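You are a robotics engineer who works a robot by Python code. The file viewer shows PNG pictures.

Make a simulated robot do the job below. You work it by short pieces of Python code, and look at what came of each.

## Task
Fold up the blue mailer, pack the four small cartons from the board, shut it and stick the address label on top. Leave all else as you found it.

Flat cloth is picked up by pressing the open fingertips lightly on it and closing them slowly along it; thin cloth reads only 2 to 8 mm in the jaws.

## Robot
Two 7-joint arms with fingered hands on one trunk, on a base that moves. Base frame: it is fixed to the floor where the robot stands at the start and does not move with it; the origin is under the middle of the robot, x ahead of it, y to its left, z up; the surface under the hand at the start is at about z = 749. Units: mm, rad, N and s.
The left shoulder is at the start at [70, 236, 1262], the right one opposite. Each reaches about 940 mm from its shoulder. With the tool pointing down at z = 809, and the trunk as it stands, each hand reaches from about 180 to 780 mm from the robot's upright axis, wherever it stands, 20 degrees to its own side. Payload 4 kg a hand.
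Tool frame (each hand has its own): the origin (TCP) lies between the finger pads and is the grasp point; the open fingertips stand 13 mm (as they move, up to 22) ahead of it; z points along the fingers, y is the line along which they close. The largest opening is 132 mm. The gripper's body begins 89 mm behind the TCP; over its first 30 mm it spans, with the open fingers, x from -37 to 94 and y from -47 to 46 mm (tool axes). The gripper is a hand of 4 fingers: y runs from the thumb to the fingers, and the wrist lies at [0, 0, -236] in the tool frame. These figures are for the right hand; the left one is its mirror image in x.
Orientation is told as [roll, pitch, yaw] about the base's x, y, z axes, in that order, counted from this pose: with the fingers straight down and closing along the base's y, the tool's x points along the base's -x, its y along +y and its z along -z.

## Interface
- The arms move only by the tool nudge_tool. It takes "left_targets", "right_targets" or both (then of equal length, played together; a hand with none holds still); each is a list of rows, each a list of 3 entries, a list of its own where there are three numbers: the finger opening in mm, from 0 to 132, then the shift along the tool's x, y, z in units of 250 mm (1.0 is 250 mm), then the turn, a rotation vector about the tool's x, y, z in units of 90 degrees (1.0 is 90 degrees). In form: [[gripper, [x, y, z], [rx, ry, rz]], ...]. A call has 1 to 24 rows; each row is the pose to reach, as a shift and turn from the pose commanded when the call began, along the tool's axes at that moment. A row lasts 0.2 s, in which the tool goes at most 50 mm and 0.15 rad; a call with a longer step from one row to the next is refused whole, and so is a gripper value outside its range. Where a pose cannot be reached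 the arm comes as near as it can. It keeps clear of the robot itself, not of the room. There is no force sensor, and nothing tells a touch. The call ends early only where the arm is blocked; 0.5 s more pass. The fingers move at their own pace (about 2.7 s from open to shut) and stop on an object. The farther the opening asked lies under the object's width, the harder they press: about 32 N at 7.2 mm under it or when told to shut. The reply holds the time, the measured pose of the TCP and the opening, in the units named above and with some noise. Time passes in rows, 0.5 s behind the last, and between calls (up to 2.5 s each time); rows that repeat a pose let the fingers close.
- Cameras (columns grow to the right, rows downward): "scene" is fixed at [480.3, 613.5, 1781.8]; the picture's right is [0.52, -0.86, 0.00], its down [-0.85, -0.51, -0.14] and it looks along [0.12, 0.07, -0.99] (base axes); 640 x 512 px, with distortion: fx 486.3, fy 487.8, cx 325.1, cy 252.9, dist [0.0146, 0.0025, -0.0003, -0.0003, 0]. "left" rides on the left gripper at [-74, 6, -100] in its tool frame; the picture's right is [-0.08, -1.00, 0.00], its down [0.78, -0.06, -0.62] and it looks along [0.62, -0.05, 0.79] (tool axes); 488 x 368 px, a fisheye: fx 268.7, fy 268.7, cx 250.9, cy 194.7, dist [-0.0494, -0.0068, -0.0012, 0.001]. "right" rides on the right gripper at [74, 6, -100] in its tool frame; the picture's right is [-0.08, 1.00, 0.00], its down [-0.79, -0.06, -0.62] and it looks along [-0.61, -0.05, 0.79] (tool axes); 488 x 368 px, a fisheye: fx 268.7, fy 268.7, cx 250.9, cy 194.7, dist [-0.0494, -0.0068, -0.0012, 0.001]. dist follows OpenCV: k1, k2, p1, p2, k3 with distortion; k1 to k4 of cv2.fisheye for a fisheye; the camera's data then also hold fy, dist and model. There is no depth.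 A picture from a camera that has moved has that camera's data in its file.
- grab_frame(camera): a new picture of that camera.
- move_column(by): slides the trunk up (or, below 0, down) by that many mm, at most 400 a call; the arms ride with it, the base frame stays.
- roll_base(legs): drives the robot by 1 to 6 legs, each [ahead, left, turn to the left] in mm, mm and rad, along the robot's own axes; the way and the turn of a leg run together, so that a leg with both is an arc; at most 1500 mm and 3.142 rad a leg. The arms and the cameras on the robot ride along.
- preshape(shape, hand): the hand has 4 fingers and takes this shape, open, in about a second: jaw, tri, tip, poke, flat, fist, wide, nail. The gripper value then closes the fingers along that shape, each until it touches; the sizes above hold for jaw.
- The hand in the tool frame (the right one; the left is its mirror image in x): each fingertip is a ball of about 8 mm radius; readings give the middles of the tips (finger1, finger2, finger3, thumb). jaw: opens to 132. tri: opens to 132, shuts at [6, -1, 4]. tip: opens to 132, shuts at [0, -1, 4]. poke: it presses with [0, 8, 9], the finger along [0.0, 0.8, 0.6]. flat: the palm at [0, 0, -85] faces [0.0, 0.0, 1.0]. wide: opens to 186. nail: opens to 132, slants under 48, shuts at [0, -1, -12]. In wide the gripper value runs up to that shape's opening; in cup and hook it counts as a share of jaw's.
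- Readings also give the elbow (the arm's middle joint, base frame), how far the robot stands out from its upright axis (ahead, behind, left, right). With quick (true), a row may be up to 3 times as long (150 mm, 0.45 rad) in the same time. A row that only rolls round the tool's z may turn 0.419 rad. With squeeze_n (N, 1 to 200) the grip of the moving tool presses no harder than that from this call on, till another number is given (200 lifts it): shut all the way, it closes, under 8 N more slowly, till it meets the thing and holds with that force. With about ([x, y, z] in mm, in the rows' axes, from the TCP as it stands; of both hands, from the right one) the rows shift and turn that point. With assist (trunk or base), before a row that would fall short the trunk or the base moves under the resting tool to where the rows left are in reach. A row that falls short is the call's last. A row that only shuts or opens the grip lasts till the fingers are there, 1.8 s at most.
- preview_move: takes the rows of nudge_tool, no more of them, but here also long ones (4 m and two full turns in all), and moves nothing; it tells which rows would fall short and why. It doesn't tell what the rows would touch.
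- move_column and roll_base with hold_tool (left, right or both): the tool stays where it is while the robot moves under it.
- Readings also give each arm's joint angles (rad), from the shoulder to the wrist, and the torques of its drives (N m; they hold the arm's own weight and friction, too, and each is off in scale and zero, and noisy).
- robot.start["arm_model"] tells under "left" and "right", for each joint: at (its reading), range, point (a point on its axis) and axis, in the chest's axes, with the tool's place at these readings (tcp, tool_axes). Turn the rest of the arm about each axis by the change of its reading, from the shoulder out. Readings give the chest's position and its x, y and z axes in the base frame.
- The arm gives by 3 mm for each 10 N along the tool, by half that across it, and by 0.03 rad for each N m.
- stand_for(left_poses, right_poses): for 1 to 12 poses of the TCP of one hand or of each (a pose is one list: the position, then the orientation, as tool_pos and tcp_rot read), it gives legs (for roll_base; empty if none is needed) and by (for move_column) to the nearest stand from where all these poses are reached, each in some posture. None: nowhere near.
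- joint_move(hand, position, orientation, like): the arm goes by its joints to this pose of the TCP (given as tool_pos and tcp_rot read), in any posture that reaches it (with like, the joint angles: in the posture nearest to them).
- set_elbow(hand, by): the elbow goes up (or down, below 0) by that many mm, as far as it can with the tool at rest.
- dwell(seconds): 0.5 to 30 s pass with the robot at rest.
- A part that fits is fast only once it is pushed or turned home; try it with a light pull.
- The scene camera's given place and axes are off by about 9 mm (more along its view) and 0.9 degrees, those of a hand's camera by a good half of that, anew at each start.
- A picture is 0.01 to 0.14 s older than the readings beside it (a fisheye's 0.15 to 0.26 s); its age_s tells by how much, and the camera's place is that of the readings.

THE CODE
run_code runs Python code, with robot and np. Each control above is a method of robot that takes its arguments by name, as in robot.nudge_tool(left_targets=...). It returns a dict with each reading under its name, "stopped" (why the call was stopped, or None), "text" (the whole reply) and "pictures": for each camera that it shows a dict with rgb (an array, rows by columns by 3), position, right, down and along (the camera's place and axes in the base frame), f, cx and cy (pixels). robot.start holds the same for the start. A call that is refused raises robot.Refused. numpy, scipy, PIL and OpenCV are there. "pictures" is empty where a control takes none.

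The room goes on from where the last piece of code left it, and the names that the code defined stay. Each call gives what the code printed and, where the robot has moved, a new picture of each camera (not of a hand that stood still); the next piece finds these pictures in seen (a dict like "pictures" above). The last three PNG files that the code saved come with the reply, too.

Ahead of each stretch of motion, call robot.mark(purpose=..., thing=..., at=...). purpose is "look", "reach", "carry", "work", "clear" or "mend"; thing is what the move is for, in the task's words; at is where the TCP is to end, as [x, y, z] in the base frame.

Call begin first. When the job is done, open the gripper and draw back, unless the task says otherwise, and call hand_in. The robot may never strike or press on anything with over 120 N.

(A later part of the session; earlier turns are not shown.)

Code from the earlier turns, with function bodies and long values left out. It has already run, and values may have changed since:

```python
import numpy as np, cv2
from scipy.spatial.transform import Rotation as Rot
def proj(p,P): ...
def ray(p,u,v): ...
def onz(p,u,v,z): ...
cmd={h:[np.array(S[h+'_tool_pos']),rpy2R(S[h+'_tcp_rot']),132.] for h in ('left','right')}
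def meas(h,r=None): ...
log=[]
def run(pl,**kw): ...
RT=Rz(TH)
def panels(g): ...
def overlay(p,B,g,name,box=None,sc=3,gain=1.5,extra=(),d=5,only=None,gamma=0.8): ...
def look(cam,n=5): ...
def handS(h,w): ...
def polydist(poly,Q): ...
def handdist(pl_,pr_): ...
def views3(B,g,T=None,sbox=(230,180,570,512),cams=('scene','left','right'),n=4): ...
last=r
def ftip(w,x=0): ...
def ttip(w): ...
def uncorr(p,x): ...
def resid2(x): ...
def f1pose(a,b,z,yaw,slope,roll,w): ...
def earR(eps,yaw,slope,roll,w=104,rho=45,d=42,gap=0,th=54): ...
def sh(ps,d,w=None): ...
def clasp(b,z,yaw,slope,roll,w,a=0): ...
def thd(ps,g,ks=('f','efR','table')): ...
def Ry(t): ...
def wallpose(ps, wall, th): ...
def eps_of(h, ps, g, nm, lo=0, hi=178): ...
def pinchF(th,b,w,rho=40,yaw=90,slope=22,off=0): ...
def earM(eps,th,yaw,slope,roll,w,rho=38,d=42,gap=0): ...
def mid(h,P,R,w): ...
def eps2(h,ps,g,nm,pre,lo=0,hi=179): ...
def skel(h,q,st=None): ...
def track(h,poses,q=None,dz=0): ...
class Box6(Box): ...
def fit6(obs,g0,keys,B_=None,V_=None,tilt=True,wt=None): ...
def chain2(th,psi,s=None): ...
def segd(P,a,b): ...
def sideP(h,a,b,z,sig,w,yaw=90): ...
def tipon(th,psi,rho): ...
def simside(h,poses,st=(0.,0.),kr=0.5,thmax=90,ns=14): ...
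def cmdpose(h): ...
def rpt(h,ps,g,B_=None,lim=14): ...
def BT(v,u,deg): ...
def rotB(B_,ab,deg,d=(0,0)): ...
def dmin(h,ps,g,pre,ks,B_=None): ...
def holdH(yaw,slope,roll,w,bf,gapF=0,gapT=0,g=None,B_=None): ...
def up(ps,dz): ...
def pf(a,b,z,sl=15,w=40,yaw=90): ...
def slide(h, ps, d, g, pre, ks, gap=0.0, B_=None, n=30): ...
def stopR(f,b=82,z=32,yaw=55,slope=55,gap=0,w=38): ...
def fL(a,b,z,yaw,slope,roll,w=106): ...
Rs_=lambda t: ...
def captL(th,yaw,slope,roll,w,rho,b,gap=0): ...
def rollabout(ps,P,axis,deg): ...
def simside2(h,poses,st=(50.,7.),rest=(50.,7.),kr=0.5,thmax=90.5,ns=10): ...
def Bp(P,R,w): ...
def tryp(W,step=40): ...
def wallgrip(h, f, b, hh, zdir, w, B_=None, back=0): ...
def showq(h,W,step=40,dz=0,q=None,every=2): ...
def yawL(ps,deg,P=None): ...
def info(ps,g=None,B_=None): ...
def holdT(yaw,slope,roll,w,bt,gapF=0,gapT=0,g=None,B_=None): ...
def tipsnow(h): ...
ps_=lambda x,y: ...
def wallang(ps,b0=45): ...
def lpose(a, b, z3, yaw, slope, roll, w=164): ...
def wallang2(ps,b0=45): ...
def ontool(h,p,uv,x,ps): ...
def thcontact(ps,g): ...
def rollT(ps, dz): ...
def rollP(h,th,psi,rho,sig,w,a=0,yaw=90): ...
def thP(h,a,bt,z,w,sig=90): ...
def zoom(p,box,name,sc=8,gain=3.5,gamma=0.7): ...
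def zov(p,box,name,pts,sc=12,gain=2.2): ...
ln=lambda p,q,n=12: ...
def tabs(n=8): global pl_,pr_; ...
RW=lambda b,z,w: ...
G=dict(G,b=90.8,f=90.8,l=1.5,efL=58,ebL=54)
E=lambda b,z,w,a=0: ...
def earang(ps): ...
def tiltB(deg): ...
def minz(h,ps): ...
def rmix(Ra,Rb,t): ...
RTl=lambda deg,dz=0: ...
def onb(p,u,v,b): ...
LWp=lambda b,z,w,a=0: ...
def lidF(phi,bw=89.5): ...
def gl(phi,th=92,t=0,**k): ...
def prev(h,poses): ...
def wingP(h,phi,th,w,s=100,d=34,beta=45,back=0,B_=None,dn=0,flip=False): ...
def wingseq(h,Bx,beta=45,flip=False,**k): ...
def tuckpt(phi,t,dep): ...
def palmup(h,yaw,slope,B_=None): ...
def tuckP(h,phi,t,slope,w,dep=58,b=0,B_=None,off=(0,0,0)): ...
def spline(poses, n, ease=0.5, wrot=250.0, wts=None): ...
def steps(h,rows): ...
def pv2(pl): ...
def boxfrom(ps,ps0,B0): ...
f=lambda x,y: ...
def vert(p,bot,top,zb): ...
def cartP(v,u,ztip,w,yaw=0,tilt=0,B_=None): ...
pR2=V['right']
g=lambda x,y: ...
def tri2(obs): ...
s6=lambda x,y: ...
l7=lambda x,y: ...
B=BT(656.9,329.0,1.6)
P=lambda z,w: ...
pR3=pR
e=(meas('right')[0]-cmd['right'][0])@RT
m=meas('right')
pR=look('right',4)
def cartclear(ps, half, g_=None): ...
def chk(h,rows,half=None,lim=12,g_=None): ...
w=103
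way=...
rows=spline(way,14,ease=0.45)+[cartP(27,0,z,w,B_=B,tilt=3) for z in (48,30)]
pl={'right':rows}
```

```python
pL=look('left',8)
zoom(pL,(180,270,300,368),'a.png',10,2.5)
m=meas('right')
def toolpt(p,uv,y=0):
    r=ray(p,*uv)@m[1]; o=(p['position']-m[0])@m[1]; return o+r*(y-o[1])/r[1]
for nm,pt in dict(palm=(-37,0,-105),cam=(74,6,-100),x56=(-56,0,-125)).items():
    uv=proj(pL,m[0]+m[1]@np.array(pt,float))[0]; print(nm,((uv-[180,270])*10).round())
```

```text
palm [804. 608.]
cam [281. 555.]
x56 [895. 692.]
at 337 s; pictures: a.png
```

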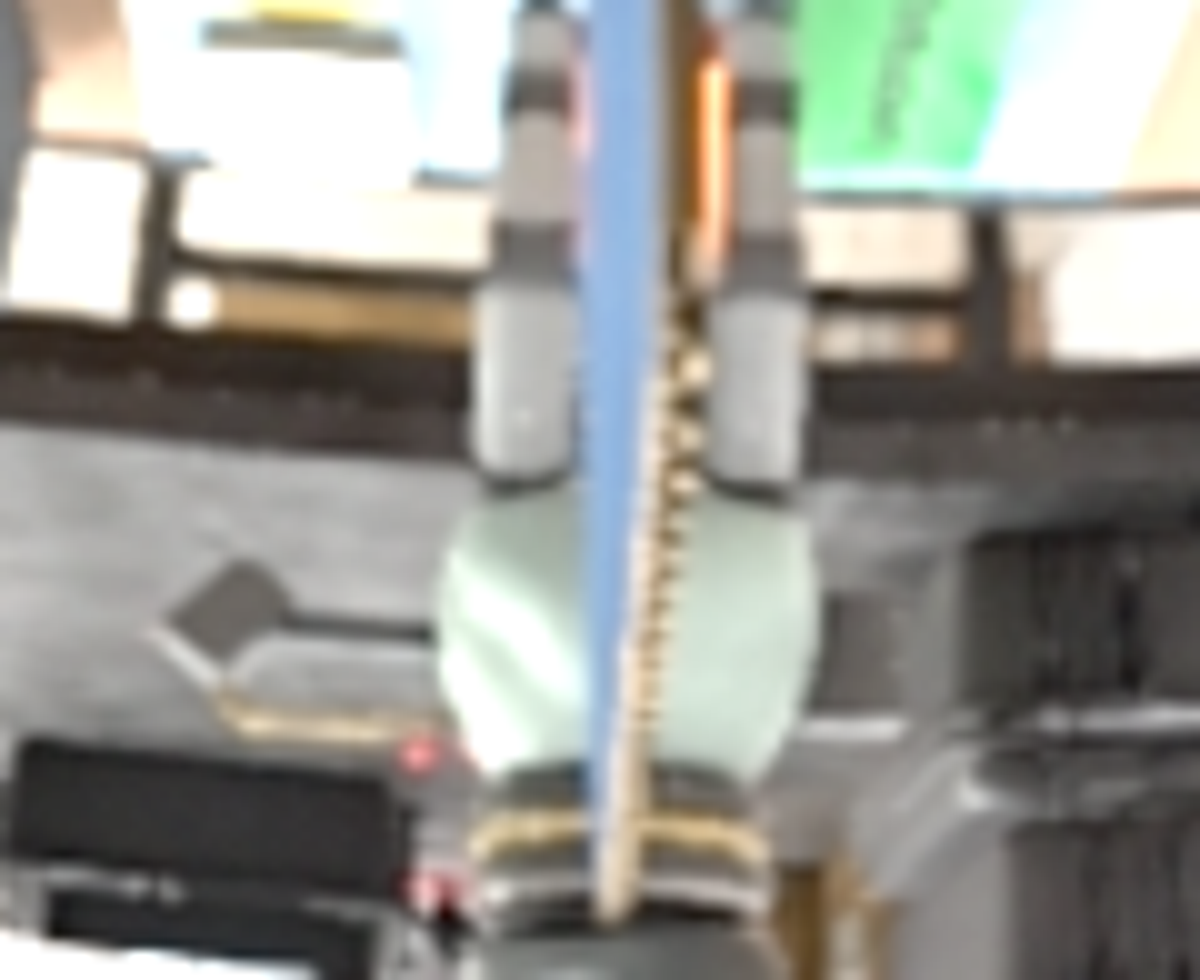

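```python
if '_handS0' not in globals(): _handS0=handS
def handS(h,w):
    n,C,r=_handS0(h,w); sx=1 if h=='right' else -1
    E_=np.array([[-47*sx,y,z] for y in (-8,8) for z in (-112,-125)],float)
    return list(n)+['blk']*4,np.r_[C,E_],np.r_[r,[10.5]*4]
way=[tuple(cmd['right']),cartP(708,45,98,w),cartP(662,165,116,w,yaw=1,tilt=1),cartP(4,-25,110,w,B_=B,tilt=3),cartP(19,0,70,w,B_=B,tilt=5.5)]
rows=spline(way,14,ease=0.45)+[cartP(20.5,0,z,w,B_=B,tilt=5.5) for z in (48,30,19,13.5)]
chk('right',rows,(22.5,55))
pl={'right':rows}; ok=pv2(pl)
assert ok
r=run(pl)
V=views3(B,G,sbox=(340,120,640,420))
```

```text
12 [12. -7. 94.] blk/l:10 blk/t:11 ('l', 35.2)
13 [19.  1. 74.] blk/l:5 blk/t:10 ('b', 28.0)
14 [20.  1. 52.] blk/l:4 ('b', 26.3)
15 [20.  1. 34.] blk/l:4 ('b', 26.1)
16 [20.  1. 23.] blk/l:4 f1tip/base:6 f1tip/table:9 ('b', 26.0)
17 [20.  1. 18.] f1tip/base:1 f1tip/table:3 blk/l:4 ('b', 26.0)
18 rows {'right': (np.float64(37.1), 0.02)} every row is in reach
t 341.3 stopped None
  >> right joints allow a turn about the tool's z of: [2.967, -4.538]
  left pos [685.1 543.4 997.7] err [ 0.7 -1.1 -1.6] rot err [-0.003 -0.002 -0.003] w 32.8 elbow [ 412.  671. 1372.] q [ 1.96  0.48 -2.16  1.34 -1.18  0.48 -0.73]
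  right pos [645.  392.3 768.6] err [0.7 2.  1.3] rot err [ 0.004 -0.001 -0.002] w 104.3 elbow [ 488.  158. 1200.] q [ 1.41 -0.18 -2.05  0.93 -1.06  0.05  1.17]
at 341 s; pictures: scene, right, a.png, b.png, c.png
```

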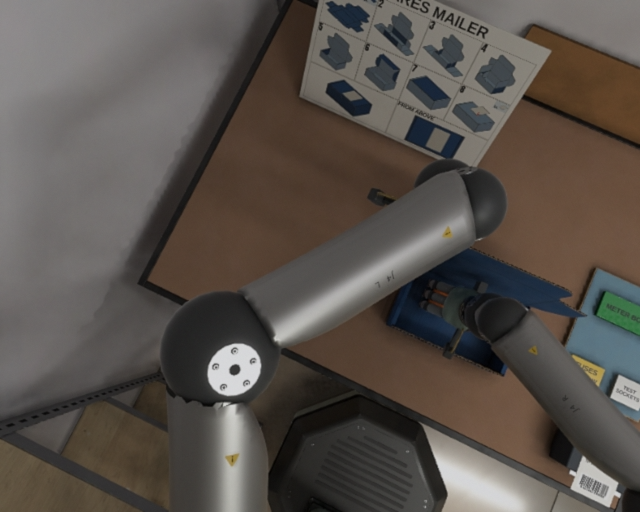

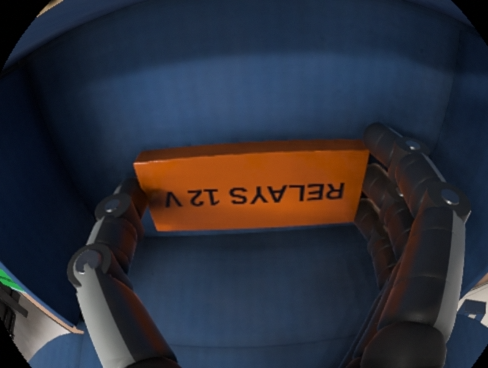

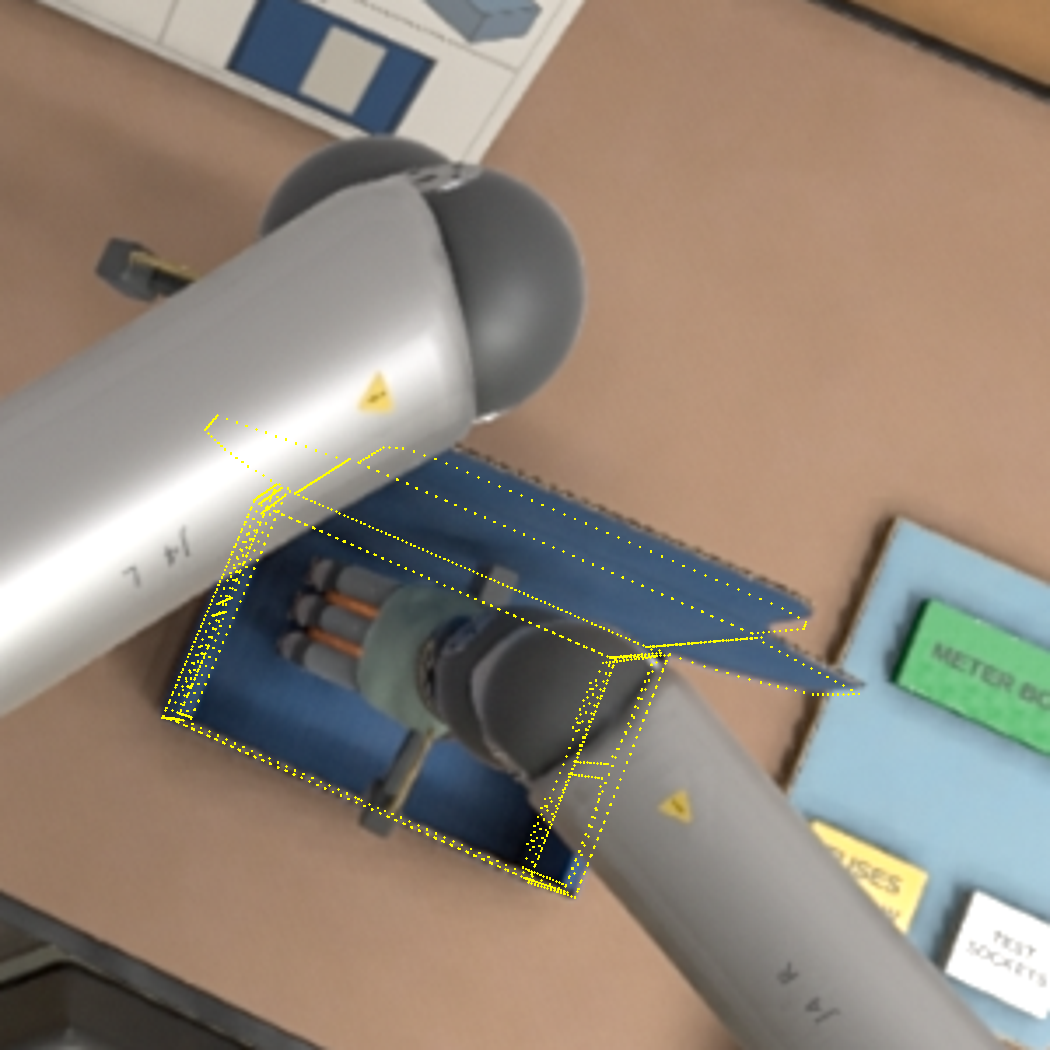

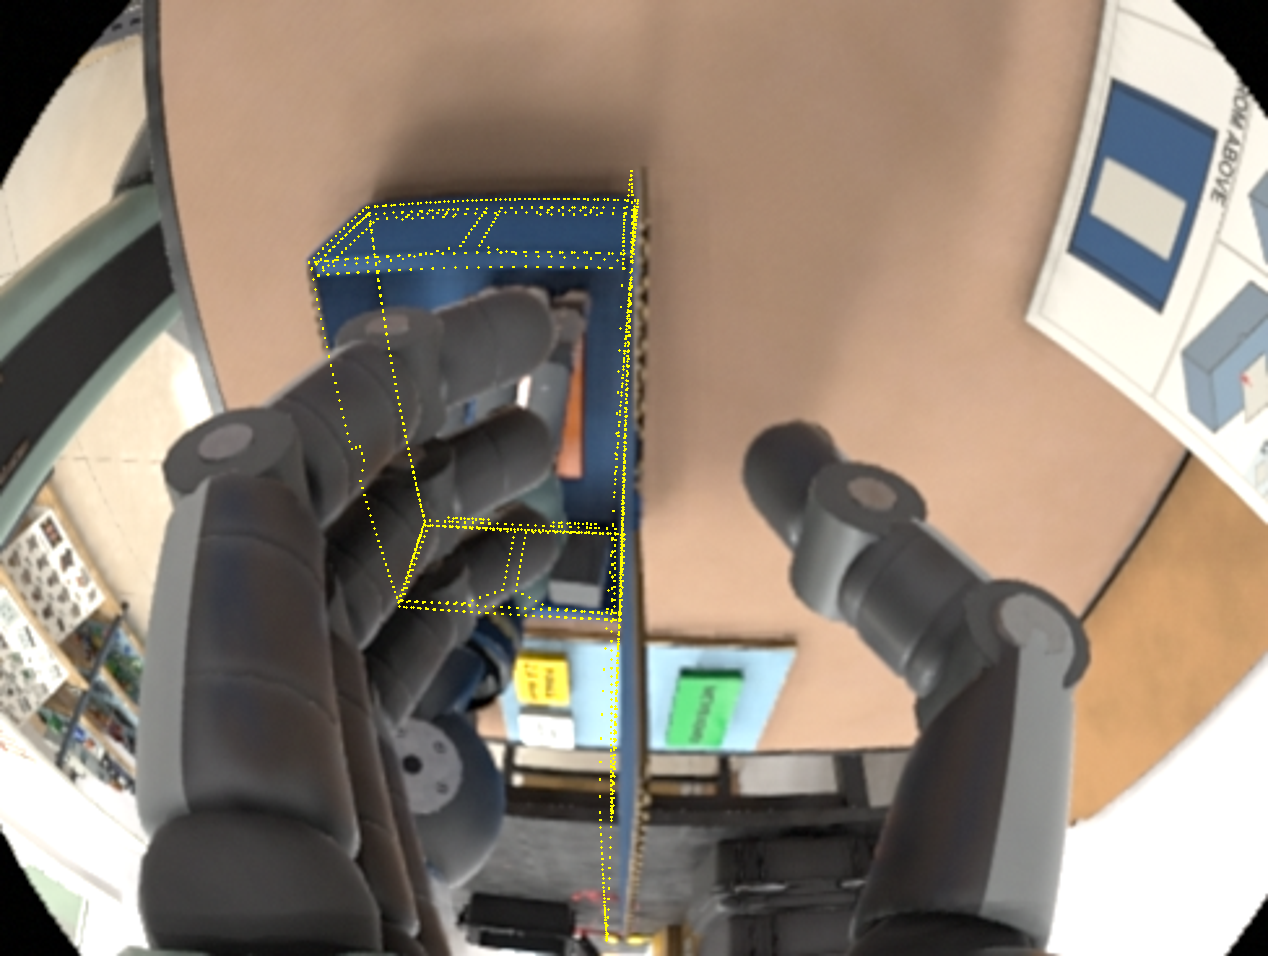

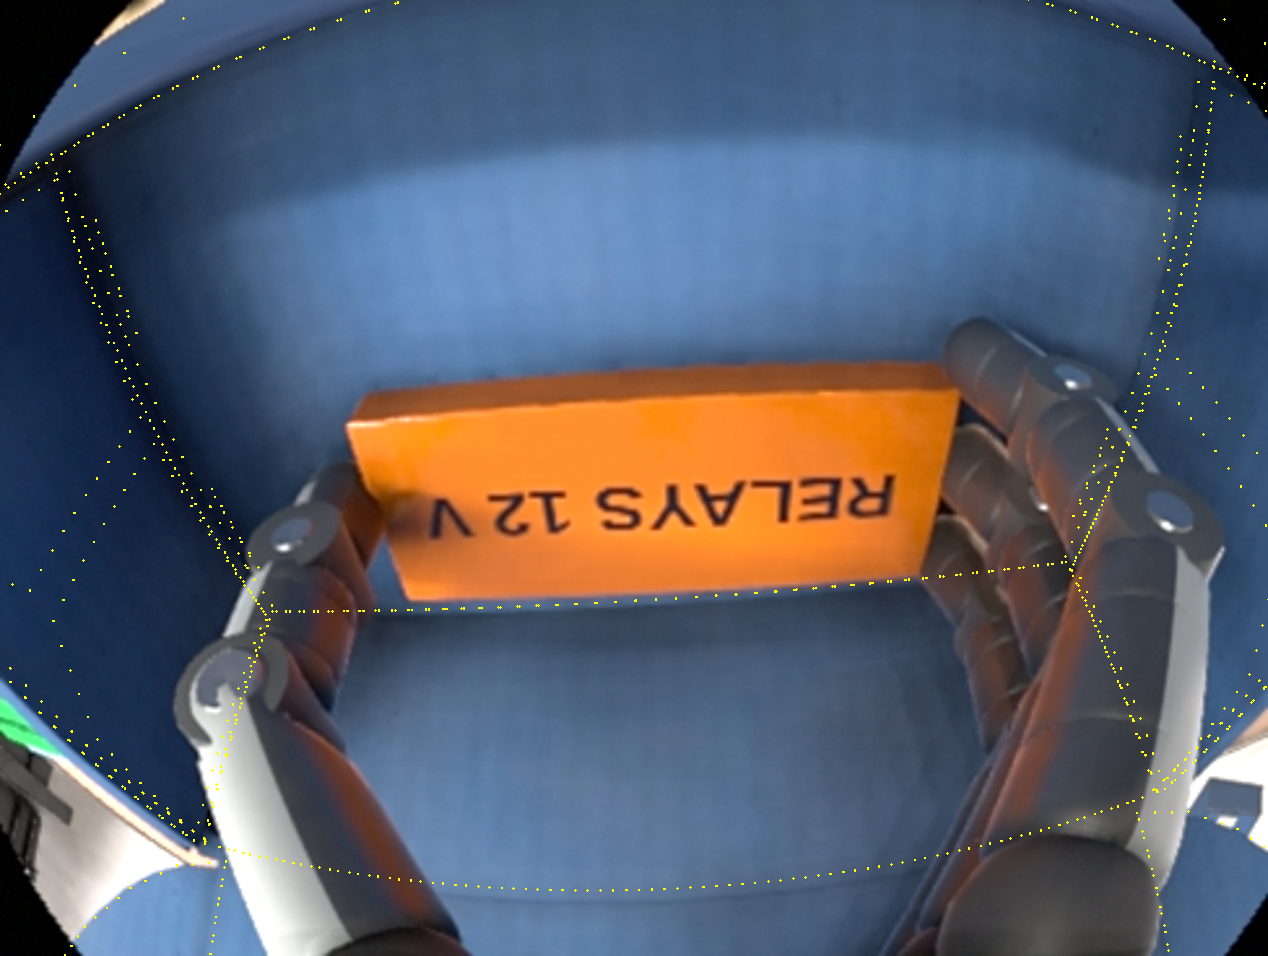

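```python
for pp,C in ((pR2,{'G':[(889,473),(866,608),(478,632),(435,501)],'O':[(869,289),(859,444),(455,472),(417,323)]}),(pR3,{'G':[(950,591),(905,726),(455,750),(395,624)],'O':[(955,377),(920,566),(414,591),(355,415)]})):
  for k,c in C.items():
    X=np.array([onz(pp,*g(*x),771.5)@RT for x in c]); print(k,X[:,:2].round(1).tolist(),'centre',X.mean(0).round(1))
R0_=tuple(cmd['right']); rel=(R0_[0],R0_[1],120)
PG=lambda z,w:cartP(817.3,0,z,128,yaw=0.5)[:2]+(w,)
way=[rel,cartP(19,0,66,120,B_=B,tilt=5.5),cartP(2,-25,104,126,B_=B,tilt=3),cartP(660,160,108,138,yaw=1),cartP(745,35,95,144),PG(62,144)]
rows=[rel]+spline(way,17,ease=0.45)+[PG(42,144),PG(28,144),PG(21.5,144),PG(19,144)]
chk('right',rows,lim=10)
pl={'right':rows}; ok=pv2(pl)
```

```text
G [[786.6, 65.3], [842.1, 65.9], [843.4, -65.7], [787.0, -65.4]] centre [814.8   0.  771.5]
O [[731.0, 54.1], [776.3, 55.1], [777.5, -56.8], [731.9, -57.0]] centre [754.2  -1.1 771.5]
G [[786.1, 64.4], [841.5, 65.0], [842.9, -65.4], [788.0, -65.1]] centre [814.6  -0.3 771.5]
O [[731.0, 53.7], [777.3, 54.8], [777.2, -56.8], [732.0, -56.3]] centre [754.4  -1.2 771.5]
0 [20.  1. 18.] f1tip/base:1 f1tip/table:3 blk/l:4 None
1 [20.  1. 37.] blk/l:4 None
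2 [19.  1. 59.] blk/l:5 None
3 [16. -1. 82.] blk/l:7 blk/t:8 None
11 [  31. -243.  105.] f3/wR:6 None
19 [ 151. -332.   33.] f1tip/obs:-3 None
20 [ 151. -332.   26.] f1tip/obs:-8 None
21 [ 151. -332.   24.] f1tip/obs:-8 None
22 rows {'right': (np.float64(37.3), 0.025)} right hand would fall short: row 19, 20, 21, 22 (row 19: joint 3 at its end (1 is at the shoulder); short by 11.0 mm and 0.0 rad; another posture of the arm reaches the last pose; with assist the robot looks for a place from which the rows are in reach)
at 341 s; pictures: scene
```

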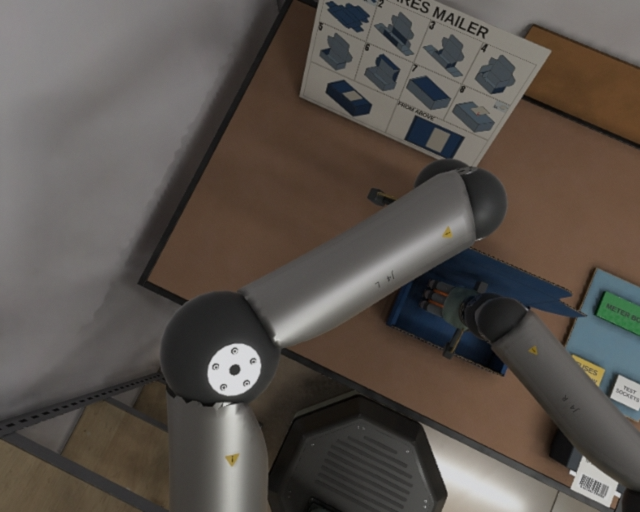

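```python
for tilt in (1,2,3,4):
  for v in (817.3,814.7):
    PG=lambda z,w:cartP(v,0,z,128,yaw=0.5,tilt=tilt)[:2]+(w,)
    way=[rel,cartP(19,0,66,120,B_=B,tilt=5.5),cartP(2,-25,104,126,B_=B,tilt=3),cartP(655,160,108,138,yaw=1,tilt=2),cartP(740,25,95,144,tilt=tilt),PG(62,144)]
    rows=[rel]+spline(way,17,ease=0.45)+[PG(42,144),PG(28,144),PG(21.5,144),PG(19,144)]
    print(tilt,v,prev('right',rows)[:140])
for q,e,S in track('right',rows)[-6:]: print(q.round(2),round(e,3),S[3].round())
```

```text
1 817.3 right hand would fall short: row 21, 22 (row 21: joint 3 at its end (1 is at the shoulder); short by 7.0 mm and 0.0 rad; another posture of 
1 814.7 every row is in reach
2 817.3 every row is in reach
2 814.7 every row is in reach
3 817.3 every row is in reach
3 814.7 every row is in reach
4 817.3 every row is in reach
4 814.7 every row is in reach
[ 1.54  0.31 -2.14  0.82 -1.04  0.32  0.62] 0.0 [ 513.  -62. 1240.]
[ 1.49  0.21 -2.2   0.6  -1.03  0.44  0.56] 0.0 [ 517.  -28. 1222.]
[ 1.44  0.17 -2.23  0.52 -0.99  0.47  0.56] 0.0 [ 516.  -16. 1204.]
[ 1.4   0.14 -2.27  0.45 -0.97  0.51  0.56] 0.0 [ 514.   -5. 1191.]
[ 1.38  0.12 -2.3   0.41 -0.95  0.54  0.56] 0.0 [ 512.    1. 1183.]
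[ 1.38  0.12 -2.31  0.4  -0.94  0.55  0.57] 0.0 [ 512.    3. 1181.]
at 341 s; pictures: scene
```

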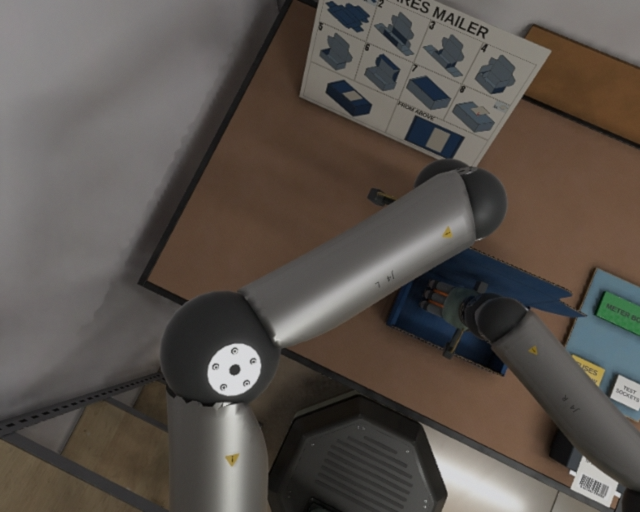

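```python
PG=lambda z,w:cartP(816,0,z,128,yaw=0.5,tilt=3)[:2]+(w,)
way=[rel,cartP(19,0,66,120,B_=B,tilt=5.5),cartP(2,-25,104,126,B_=B,tilt=3),cartP(652,150,108,138,yaw=1,tilt=3),cartP(735,18,95,144,tilt=3),PG(62,144)]
rows=[rel]+spline(way,17,ease=0.45)+[PG(42,144),PG(28,144),PG(22.5,144),PG(20,144)]
chk('right',rows[:18],lim=12)
pl={'right':rows}; ok=pv2(pl); assert ok
robot.mark(purpose='reach',thing='green carton (METER BOARD)',at=[float(x) for x in rows[-1][0]])
r=run(pl,squeeze_n=15)
e=(meas('right')[0]-cmd['right'][0])@RT; print('err',e.round(1))
m=meas('right'); print((np.array([m[0]+m[1]@np.array(x) for x in last['right_fingertips']])@RT).round(1))
V=views3(B,G,sbox=(340,120,640,420),cams=('scene','right'))
```

```text
0 [20.  1. 18.] f1tip/base:1 f1tip/table:3 blk/l:4 None
1 [20.  1. 38.] blk/l:4 None
2 [19.  1. 60.] blk/l:5 None
3 [15. -2. 85.] blk/l:8 blk/t:9 None
22 rows {'right': (np.float64(40.1), 0.026)} every row is in reach
t 347.2 stopped None
  >> right joints allow a turn about the tool's z of: [2.443, -3.84]
  left pos [685.2 542.8 997.7] err [ 0.8 -1.7 -1.6] rot err [-0.002 -0.    -0.004] w 32.8 elbow [ 412.  669. 1372.] q [ 1.96  0.48 -2.15  1.34 -1.19  0.48 -0.73]
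  right pos [813.4  75.9 773.5] err [ 1.1  1.3 -0.3] rot err [-0.004  0.004 -0.002] w 141.7 elbow [ 504.   59. 1177.] q [ 1.37  0.08 -2.38  0.35 -0.94  0.63  0.58]
err [ 1.2  1.2 -0.3]
[[793.6  81.4 769.5]
 [816.7  82.5 771.3]
 [839.4  82.7 772.6]
 [817.4 -78.8 773.5]]
at 347 s; pictures: scene, right, a.png, b.png
```

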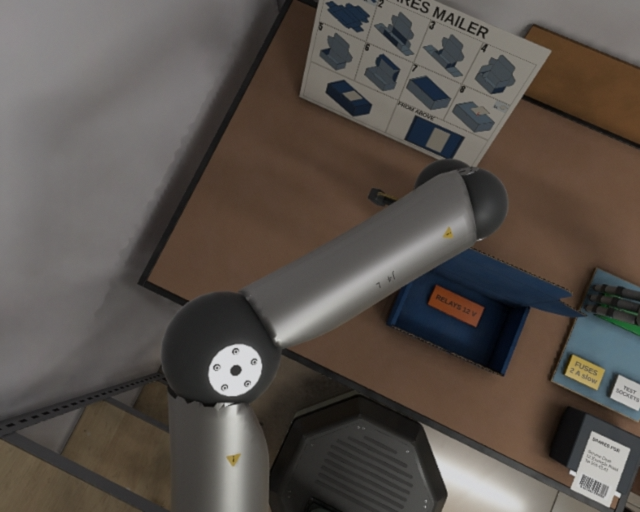

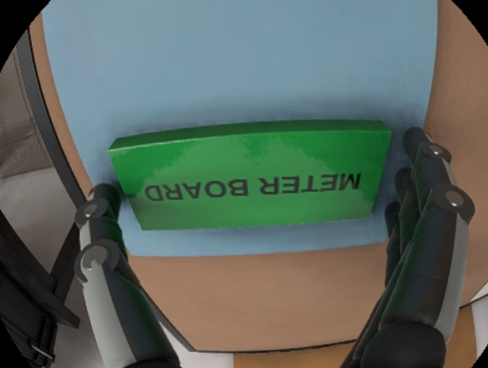

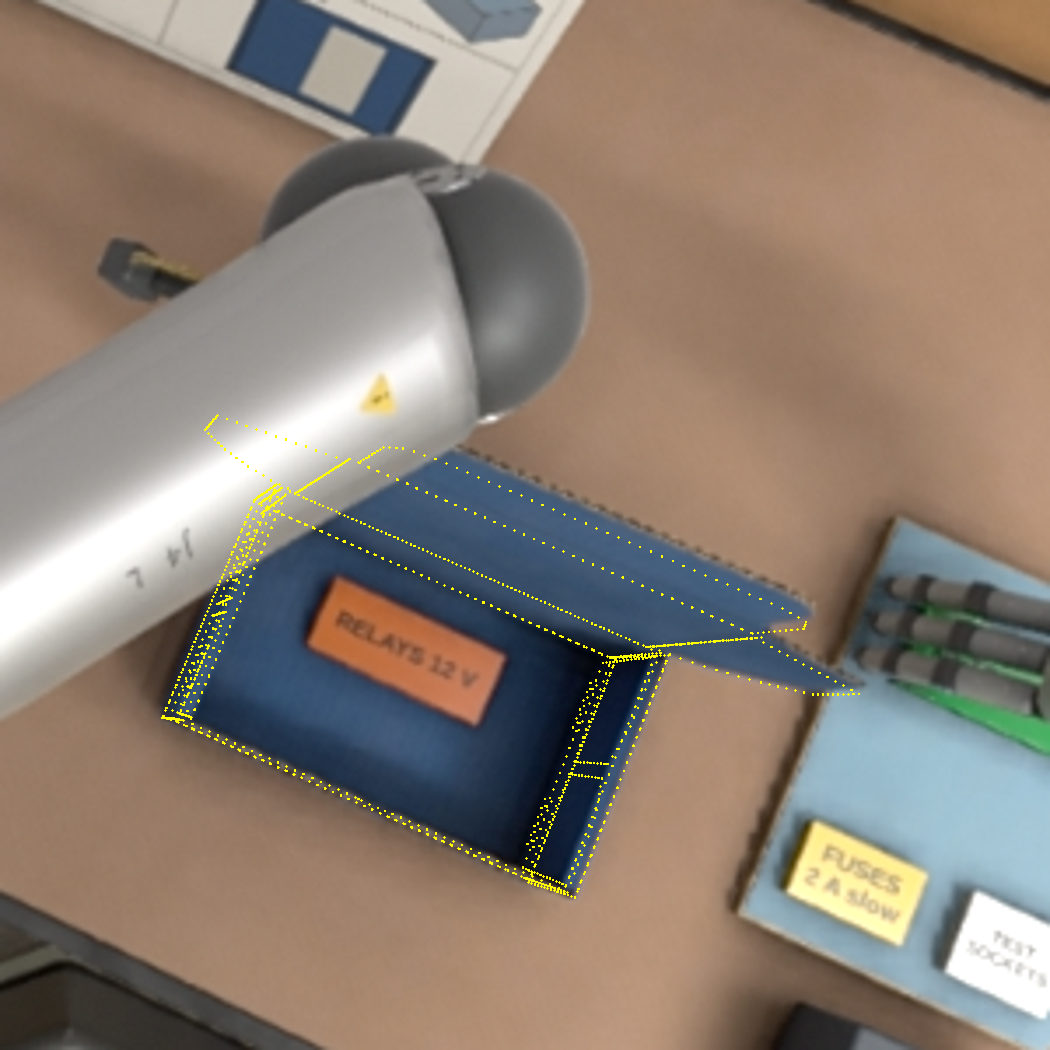

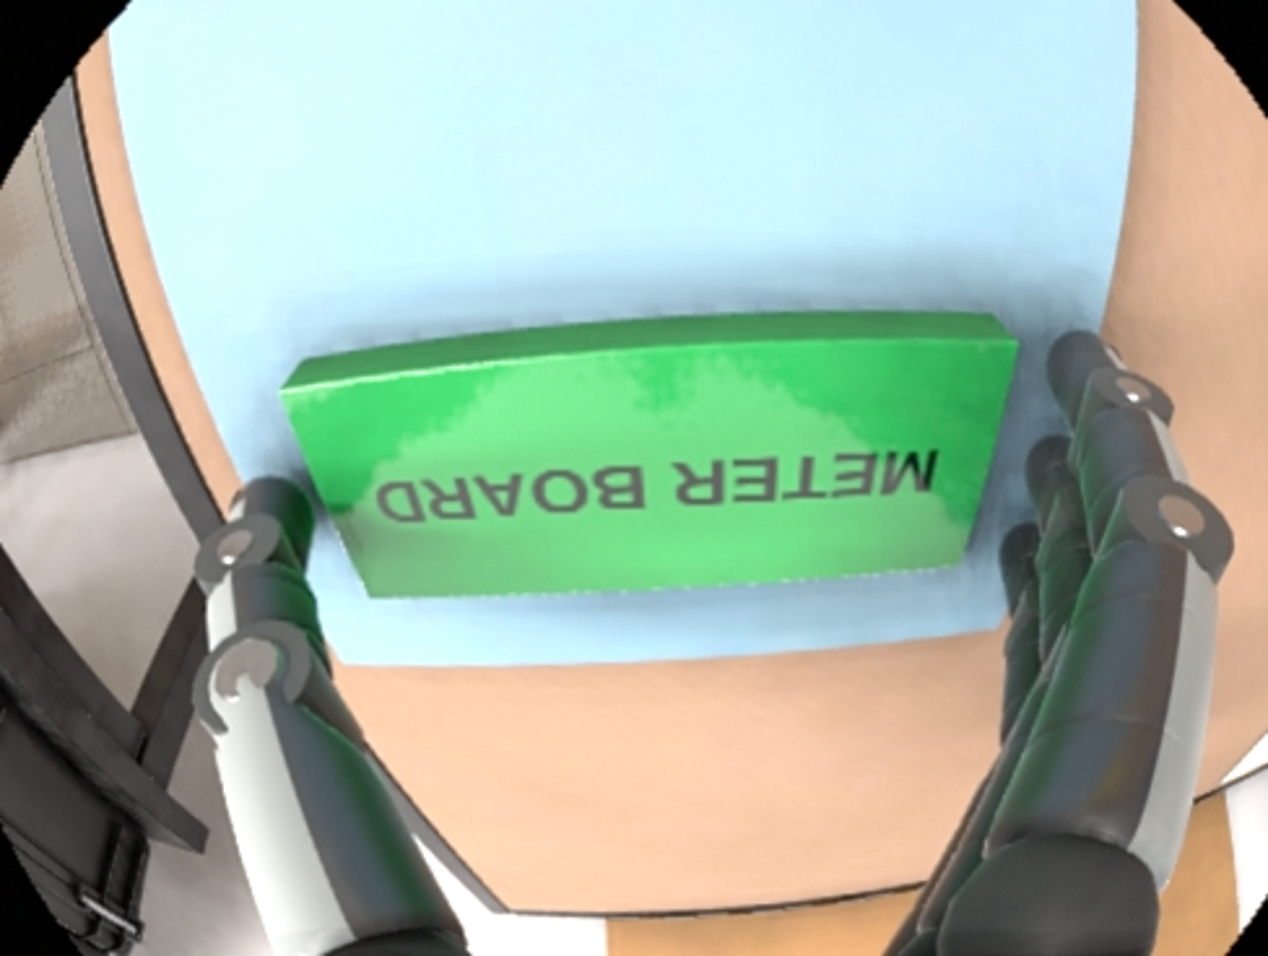

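```python
s35=lambda x,y:(340+x/3.5,120+y/3.5)
print(np.array([B.inv(onz(V['scene'],*s35(*x),749.3+14)) for x in ((335,575),(507,655),(480,726),(307,646))]).round(1))
def rollx(ps,deg,pt=(0,70,5)):
    R=ps[1]@Rot.from_euler('x',deg,degrees=True).as_matrix(); P_=ps[0]+ps[1]@np.array(pt,float); return (P_-R@np.array(pt,float),R,ps[2])
q0=rollx(PG(19.6,125),-0.7)
print(((q0[0]+q0[1]@np.array(ttip(130)))@RT).round(1),((q0[0]+q0[1]@np.array(ftip(130)))@RT).round(1))
r=run({'right':[(q0[0],q0[1],138),q0,q0,q0]},squeeze_n=15)
m=meas('right'); print((np.array([m[0]+m[1]@np.array(x) for x in last['right_fingertips']])@RT).round(1))
robot.mark(purpose='carry',thing='green carton into the mailer',at=[float(x) for x in cartP(-31,0,12,125,B_=B)[0]])
r=run({'right':[up(q0,6),up(q0,18),up(q0,38)]})
pR=look('right',4); overlay(pR,B,None,'c.png',sc=2.6,gain=1.1); print(last['right_fingertips'])
```

```text
[[ 47.3  56.5  14. ]
 [ 44.8 -55.3  14. ]
 [ -0.8 -56.   14. ]
 [  1.1  55.7  14. ]]
[816.7 -74.  767.7] [815.4  74.  768.9]
t 348.6 stopped None
  >> right joints allow a turn about the tool's z of: [2.443, -3.84]
  left pos [684.9 542.8 997.9] err [ 0.5 -1.7 -1.4] rot err [-0.002 -0.002 -0.004] w 32.8 elbow [ 412.  669. 1372.] q [ 1.96  0.48 -2.16  1.34 -1.18  0.48 -0.73]
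  right pos [814.6  77.5 773.3] err [2.2 2.9 0.8] rot err [-0.008 -0.    -0.007] w 130.0 elbow [ 505.   60. 1175.] q [ 1.37  0.08 -2.38  0.34 -0.93  0.64  0.59]
[[795.7  74.8 767. ]
 [819.4  72.7 767.8]
 [842.1  73.7 769.4]
 [818.1 -69.8 768.7]]
t 350.3 stopped None
  >> right joints allow a turn about the tool's z of: [2.618, -3.84]
  left pos [685.2 542.5 997.8] err [ 0.8 -2.  -1.5] rot err [-0.002 -0.    -0.004] w 32.8 elbow [ 412.  669. 1372.] q [ 1.96  0.48 -2.15  1.34 -1.19  0.48 -0.73]
  right pos [812.2  75.9 809.6] err [-0.2  1.3 -0.9] rot err [-0.005  0.001 -0.003] w 129.4 elbow [ 517.   29. 1214.] q [ 1.47  0.2  -2.18  0.55 -1.06  0.45  0.52]
[[22.7, 71.2, 5.9], [-1.0, 69.0, 6.3], [-23.8, 69.9, 5.9], [0.2, -72.7, 4.3]]
at 350 s; pictures: scene, right, c.png
```

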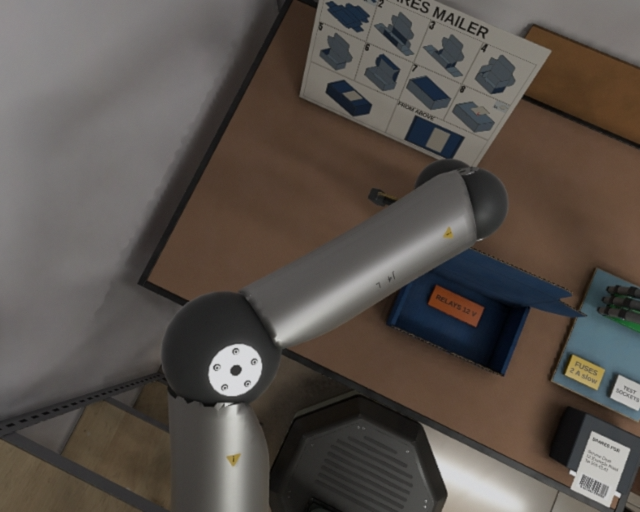

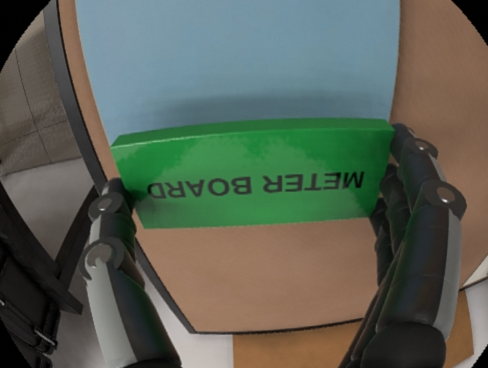

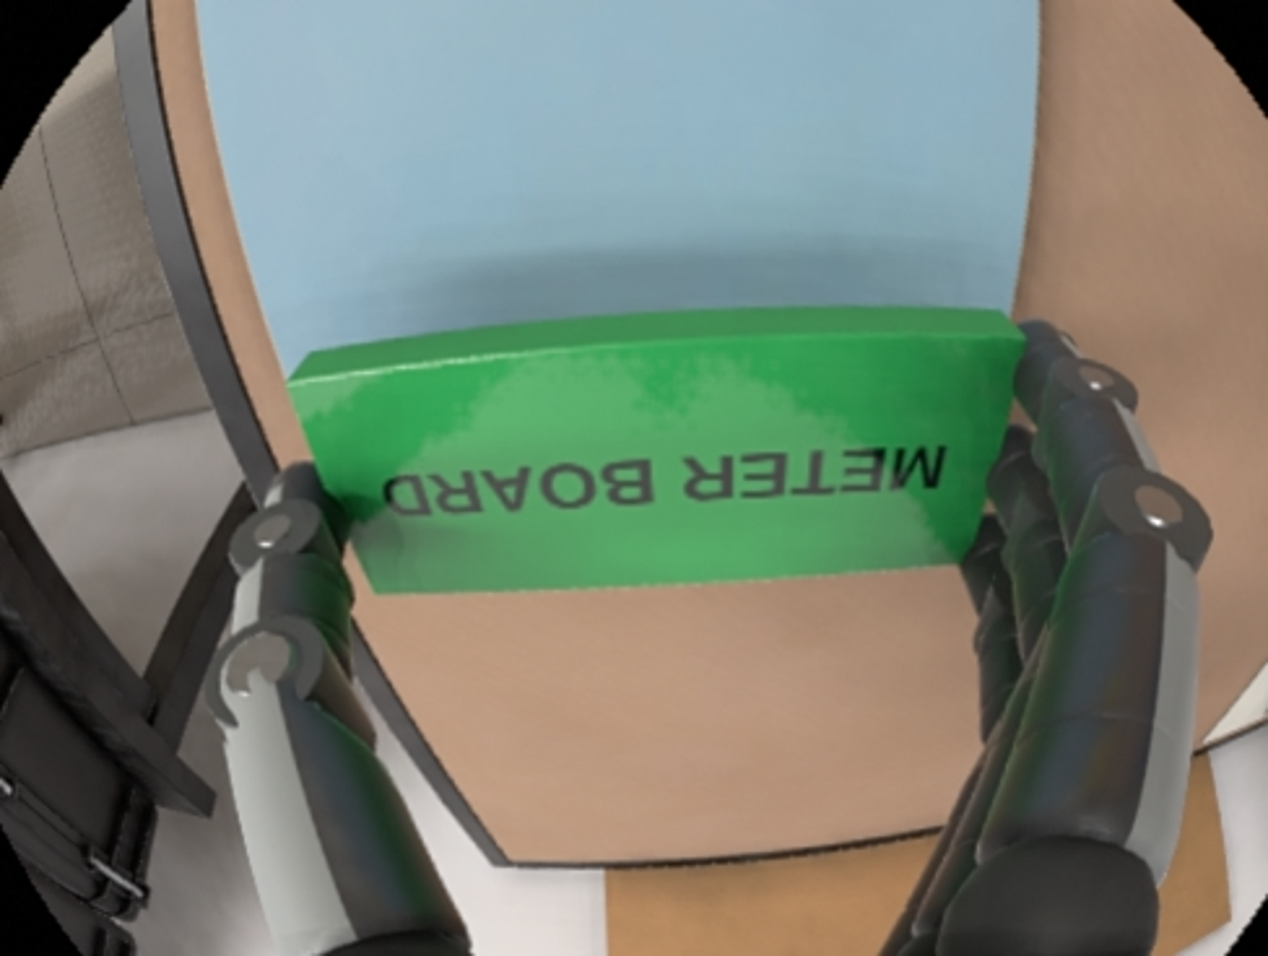

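```python
w=125
PB=lambda z,w_=w:rollx(cartP(-28.7,0,z,128,B_=B,tilt=2.2,yaw=-0.3),-0.5)[:2]+(w_,)
way=[tuple(cmd['right']),cartP(740,22,98,w,tilt=3),cartP(655,150,116,w,yaw=1,tilt=3),cartP(-22,-28,112,w,B_=B,tilt=2.5),PB(74)]
rows=spline(way,15,ease=0.45)+[PB(50),PB(30),PB(18),PB(12.2)]
chk('right',[(p,R,132) for p,R,_ in rows],(31,66),lim=11)
print(rpt('right',PB(12.2,141),G,lim=14))
pl={'right':rows}; ok=pv2(pl)
```

```text
14 [-29.   1.  78.] f1/f:11 ('f', 10.3)
15 [-29.   1.  54.] f1/f:9 ('f', 10.1)
16 [-29.   1.  34.] f1/f:7 ('f', 9.9)
17 [-29.   1.  22.] f1/f:6 f1tip/base:7 f1tip/table:9 ('f', 9.8)
18 [-29.   1.  16.] f1tip/base:1 f1tip/table:3 f1/f:6 ('f', 9.8)
f1tip/base:3 f1/f:6 f1tip/table:6
19 rows {'right': (np.float64(39.9), 0.005)} every row is in reach
at 350 s; pictures: scene
```

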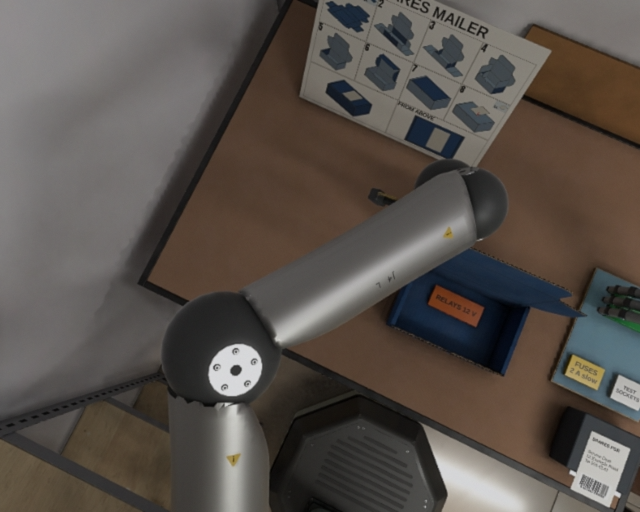

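```python
assert ok
r=run(pl)
print(((meas('right')[0]-cmd['right'][0])@B.R).round(1))
V=views3(B,G,sbox=(340,120,640,420),cams=('scene','right'))
```

```text
t 354.5 stopped None
  >> right joints allow a turn about the tool's z of: [2.094, -4.712]
  left pos [685.  543.5 997.7] err [ 0.6 -1.  -1.6] rot err [-0.003 -0.    -0.003] w 32.8 elbow [ 412.  671. 1373.] q [ 1.95  0.48 -2.15  1.34 -1.19  0.47 -0.73]
  right pos [593.  387.2 765.3] err [-2.8  2.7 -0.1] rot err [-0.    -0.004 -0.003] w 128.4 elbow [ 498.  137. 1196.] q [ 1.39 -0.11 -1.97  1.12 -1.12 -0.04  1.25]
[-2.4  3.  -0.1]
at 355 s; pictures: scene, right, a.png, b.png
```

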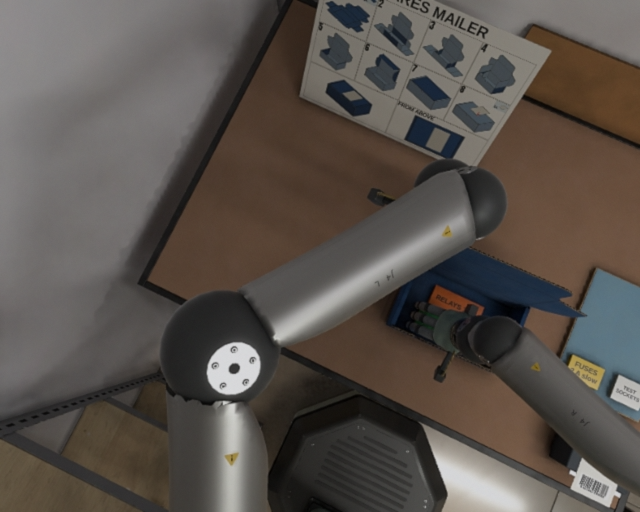

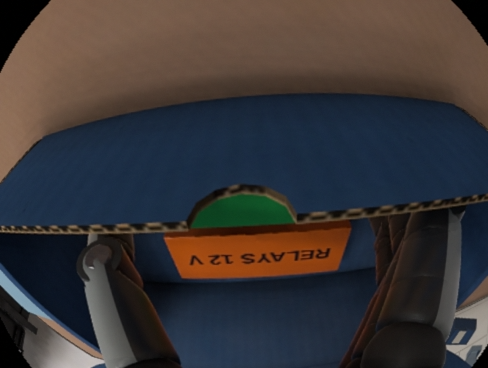

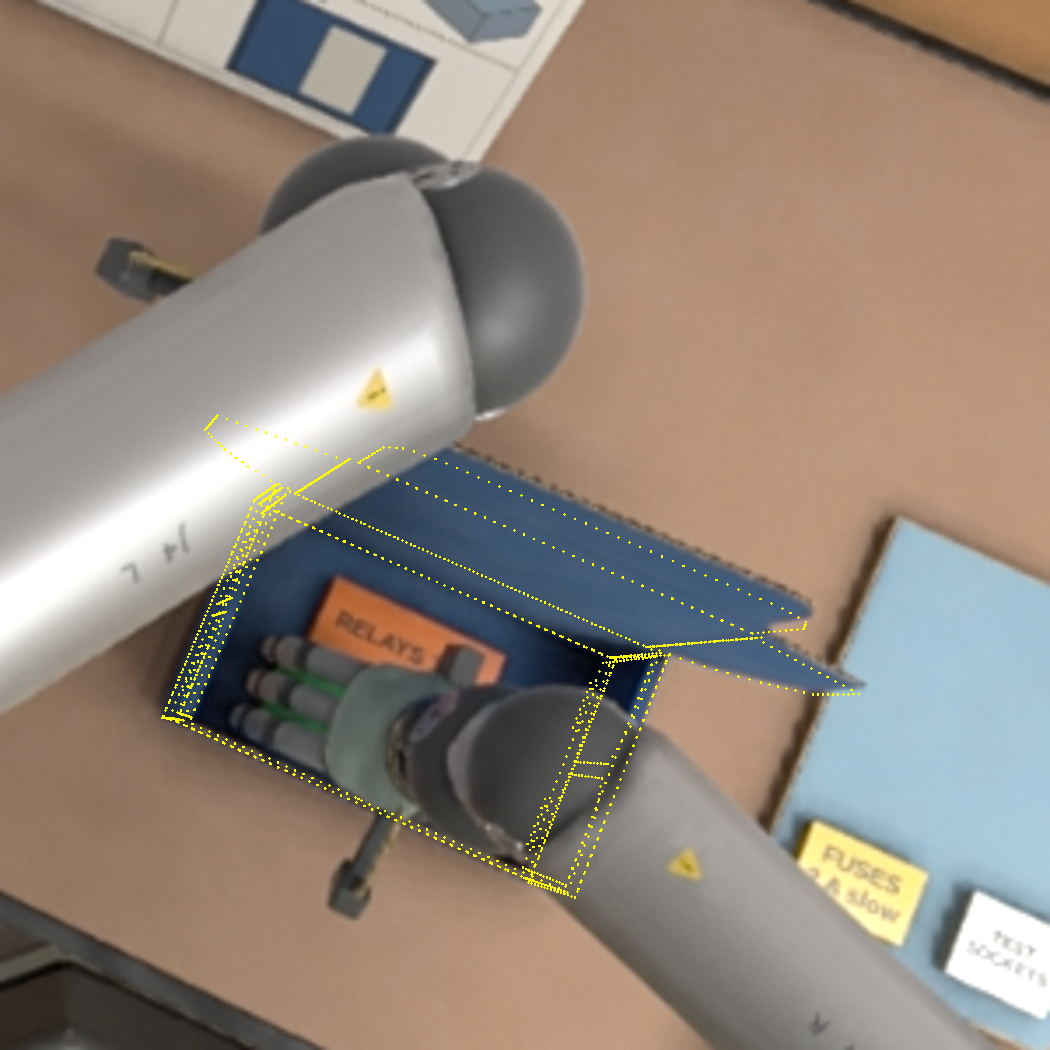

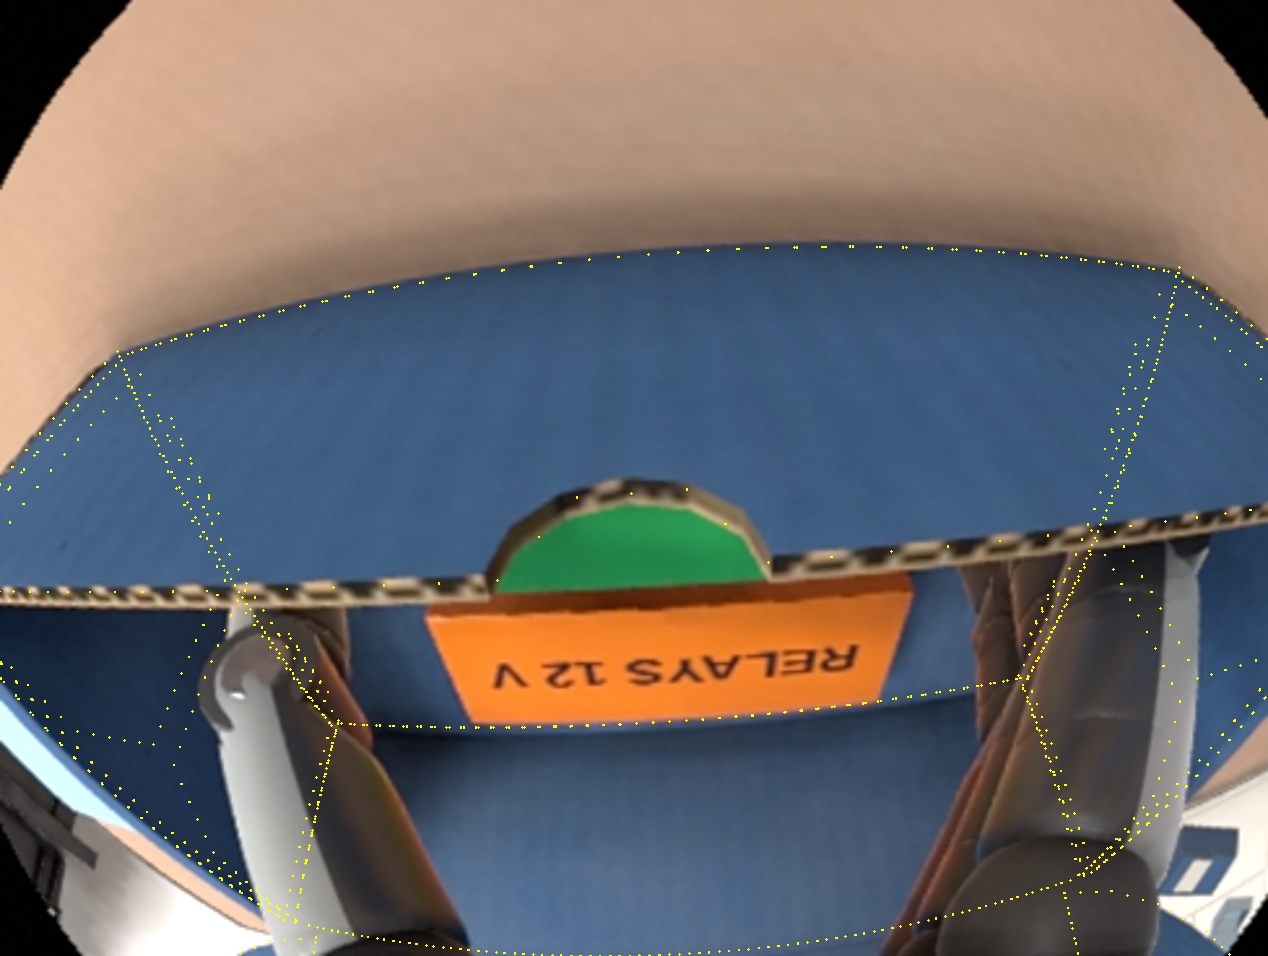

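```python
print(last['time_s'],B.inv(cmd['right'][0]).round(1),cmd['right'][2])
for pp,C in ((pR2,{'Y':[(976,136),(673,127)],'W':[(544,151),(301,201)]}),(pR3,{'Y':[(1100,180),(703,149)],'W':[(513,181),(200,252)]})):
  for k,c in C.items(): print(k,np.array([onz(pp,*g(*x),771.5)@RT for x in c])[:,:2].round(1).tolist())
pS=V['scene']
print('Y scene',np.array([onz(pS,*s35(*x),771.5)@RT for x in ((818,821),(928,873),(902,945),(786,890))])[:,:2].round(1).tolist())
PY=lambda z,w:cartP(668.3,44.7,z,w,yaw=0.5,tilt=1.5)
rel=PB(11.5,141); rel=sh(rel,(1.0,0,0))
way=[rel,sh(PB(72,141),(1.5,0,0)),cartP(-22,-25,104,128,B_=B,tilt=2),cartP(655,150,104,104,tilt=1.5),PY(62,84)]
rows=[sh(PB(11.5),(1.0,0,0)),rel]+spline(way,14,ease=0.45)
chk('right',rows,lim=11)
pl={'right':rows}; ok=pv2(pl); print([round(x[2]) for x in rows])
```

```text
354.5 [-28.8   0.9  16.1] 125
Y [[689.7, 80.2], [690.5, 8.7]]
W [[693.5, -19.7], [694.0, -81.1]]
Y [[690.2, 79.5], [690.9, 8.8]]
W [[693.6, -19.9], [694.0, -80.3]]
Y scene [[691.6, 77.1], [691.6, 9.5], [647.2, 8.3], [647.0, 79.2]]
0 [-28.   1.  15.] thtip/base:-0 thtip/table:2 f1/f:7 None
1 [-28.   1.  15.] f1tip/base:3 f1tip/table:5 f1/f:7 None
2 [-28.   1.  34.] f1/f:8 None
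3 [-28.   1.  56.] f1/f:10 None
16 rows {'right': (np.float64(35.2), 0.007)} every row is in reach
[125, 141, 141, 141, 140, 131, 125, 120, 115, 110, 105, 100, 95, 91, 87, 84]
at 355 s; pictures: scene
```

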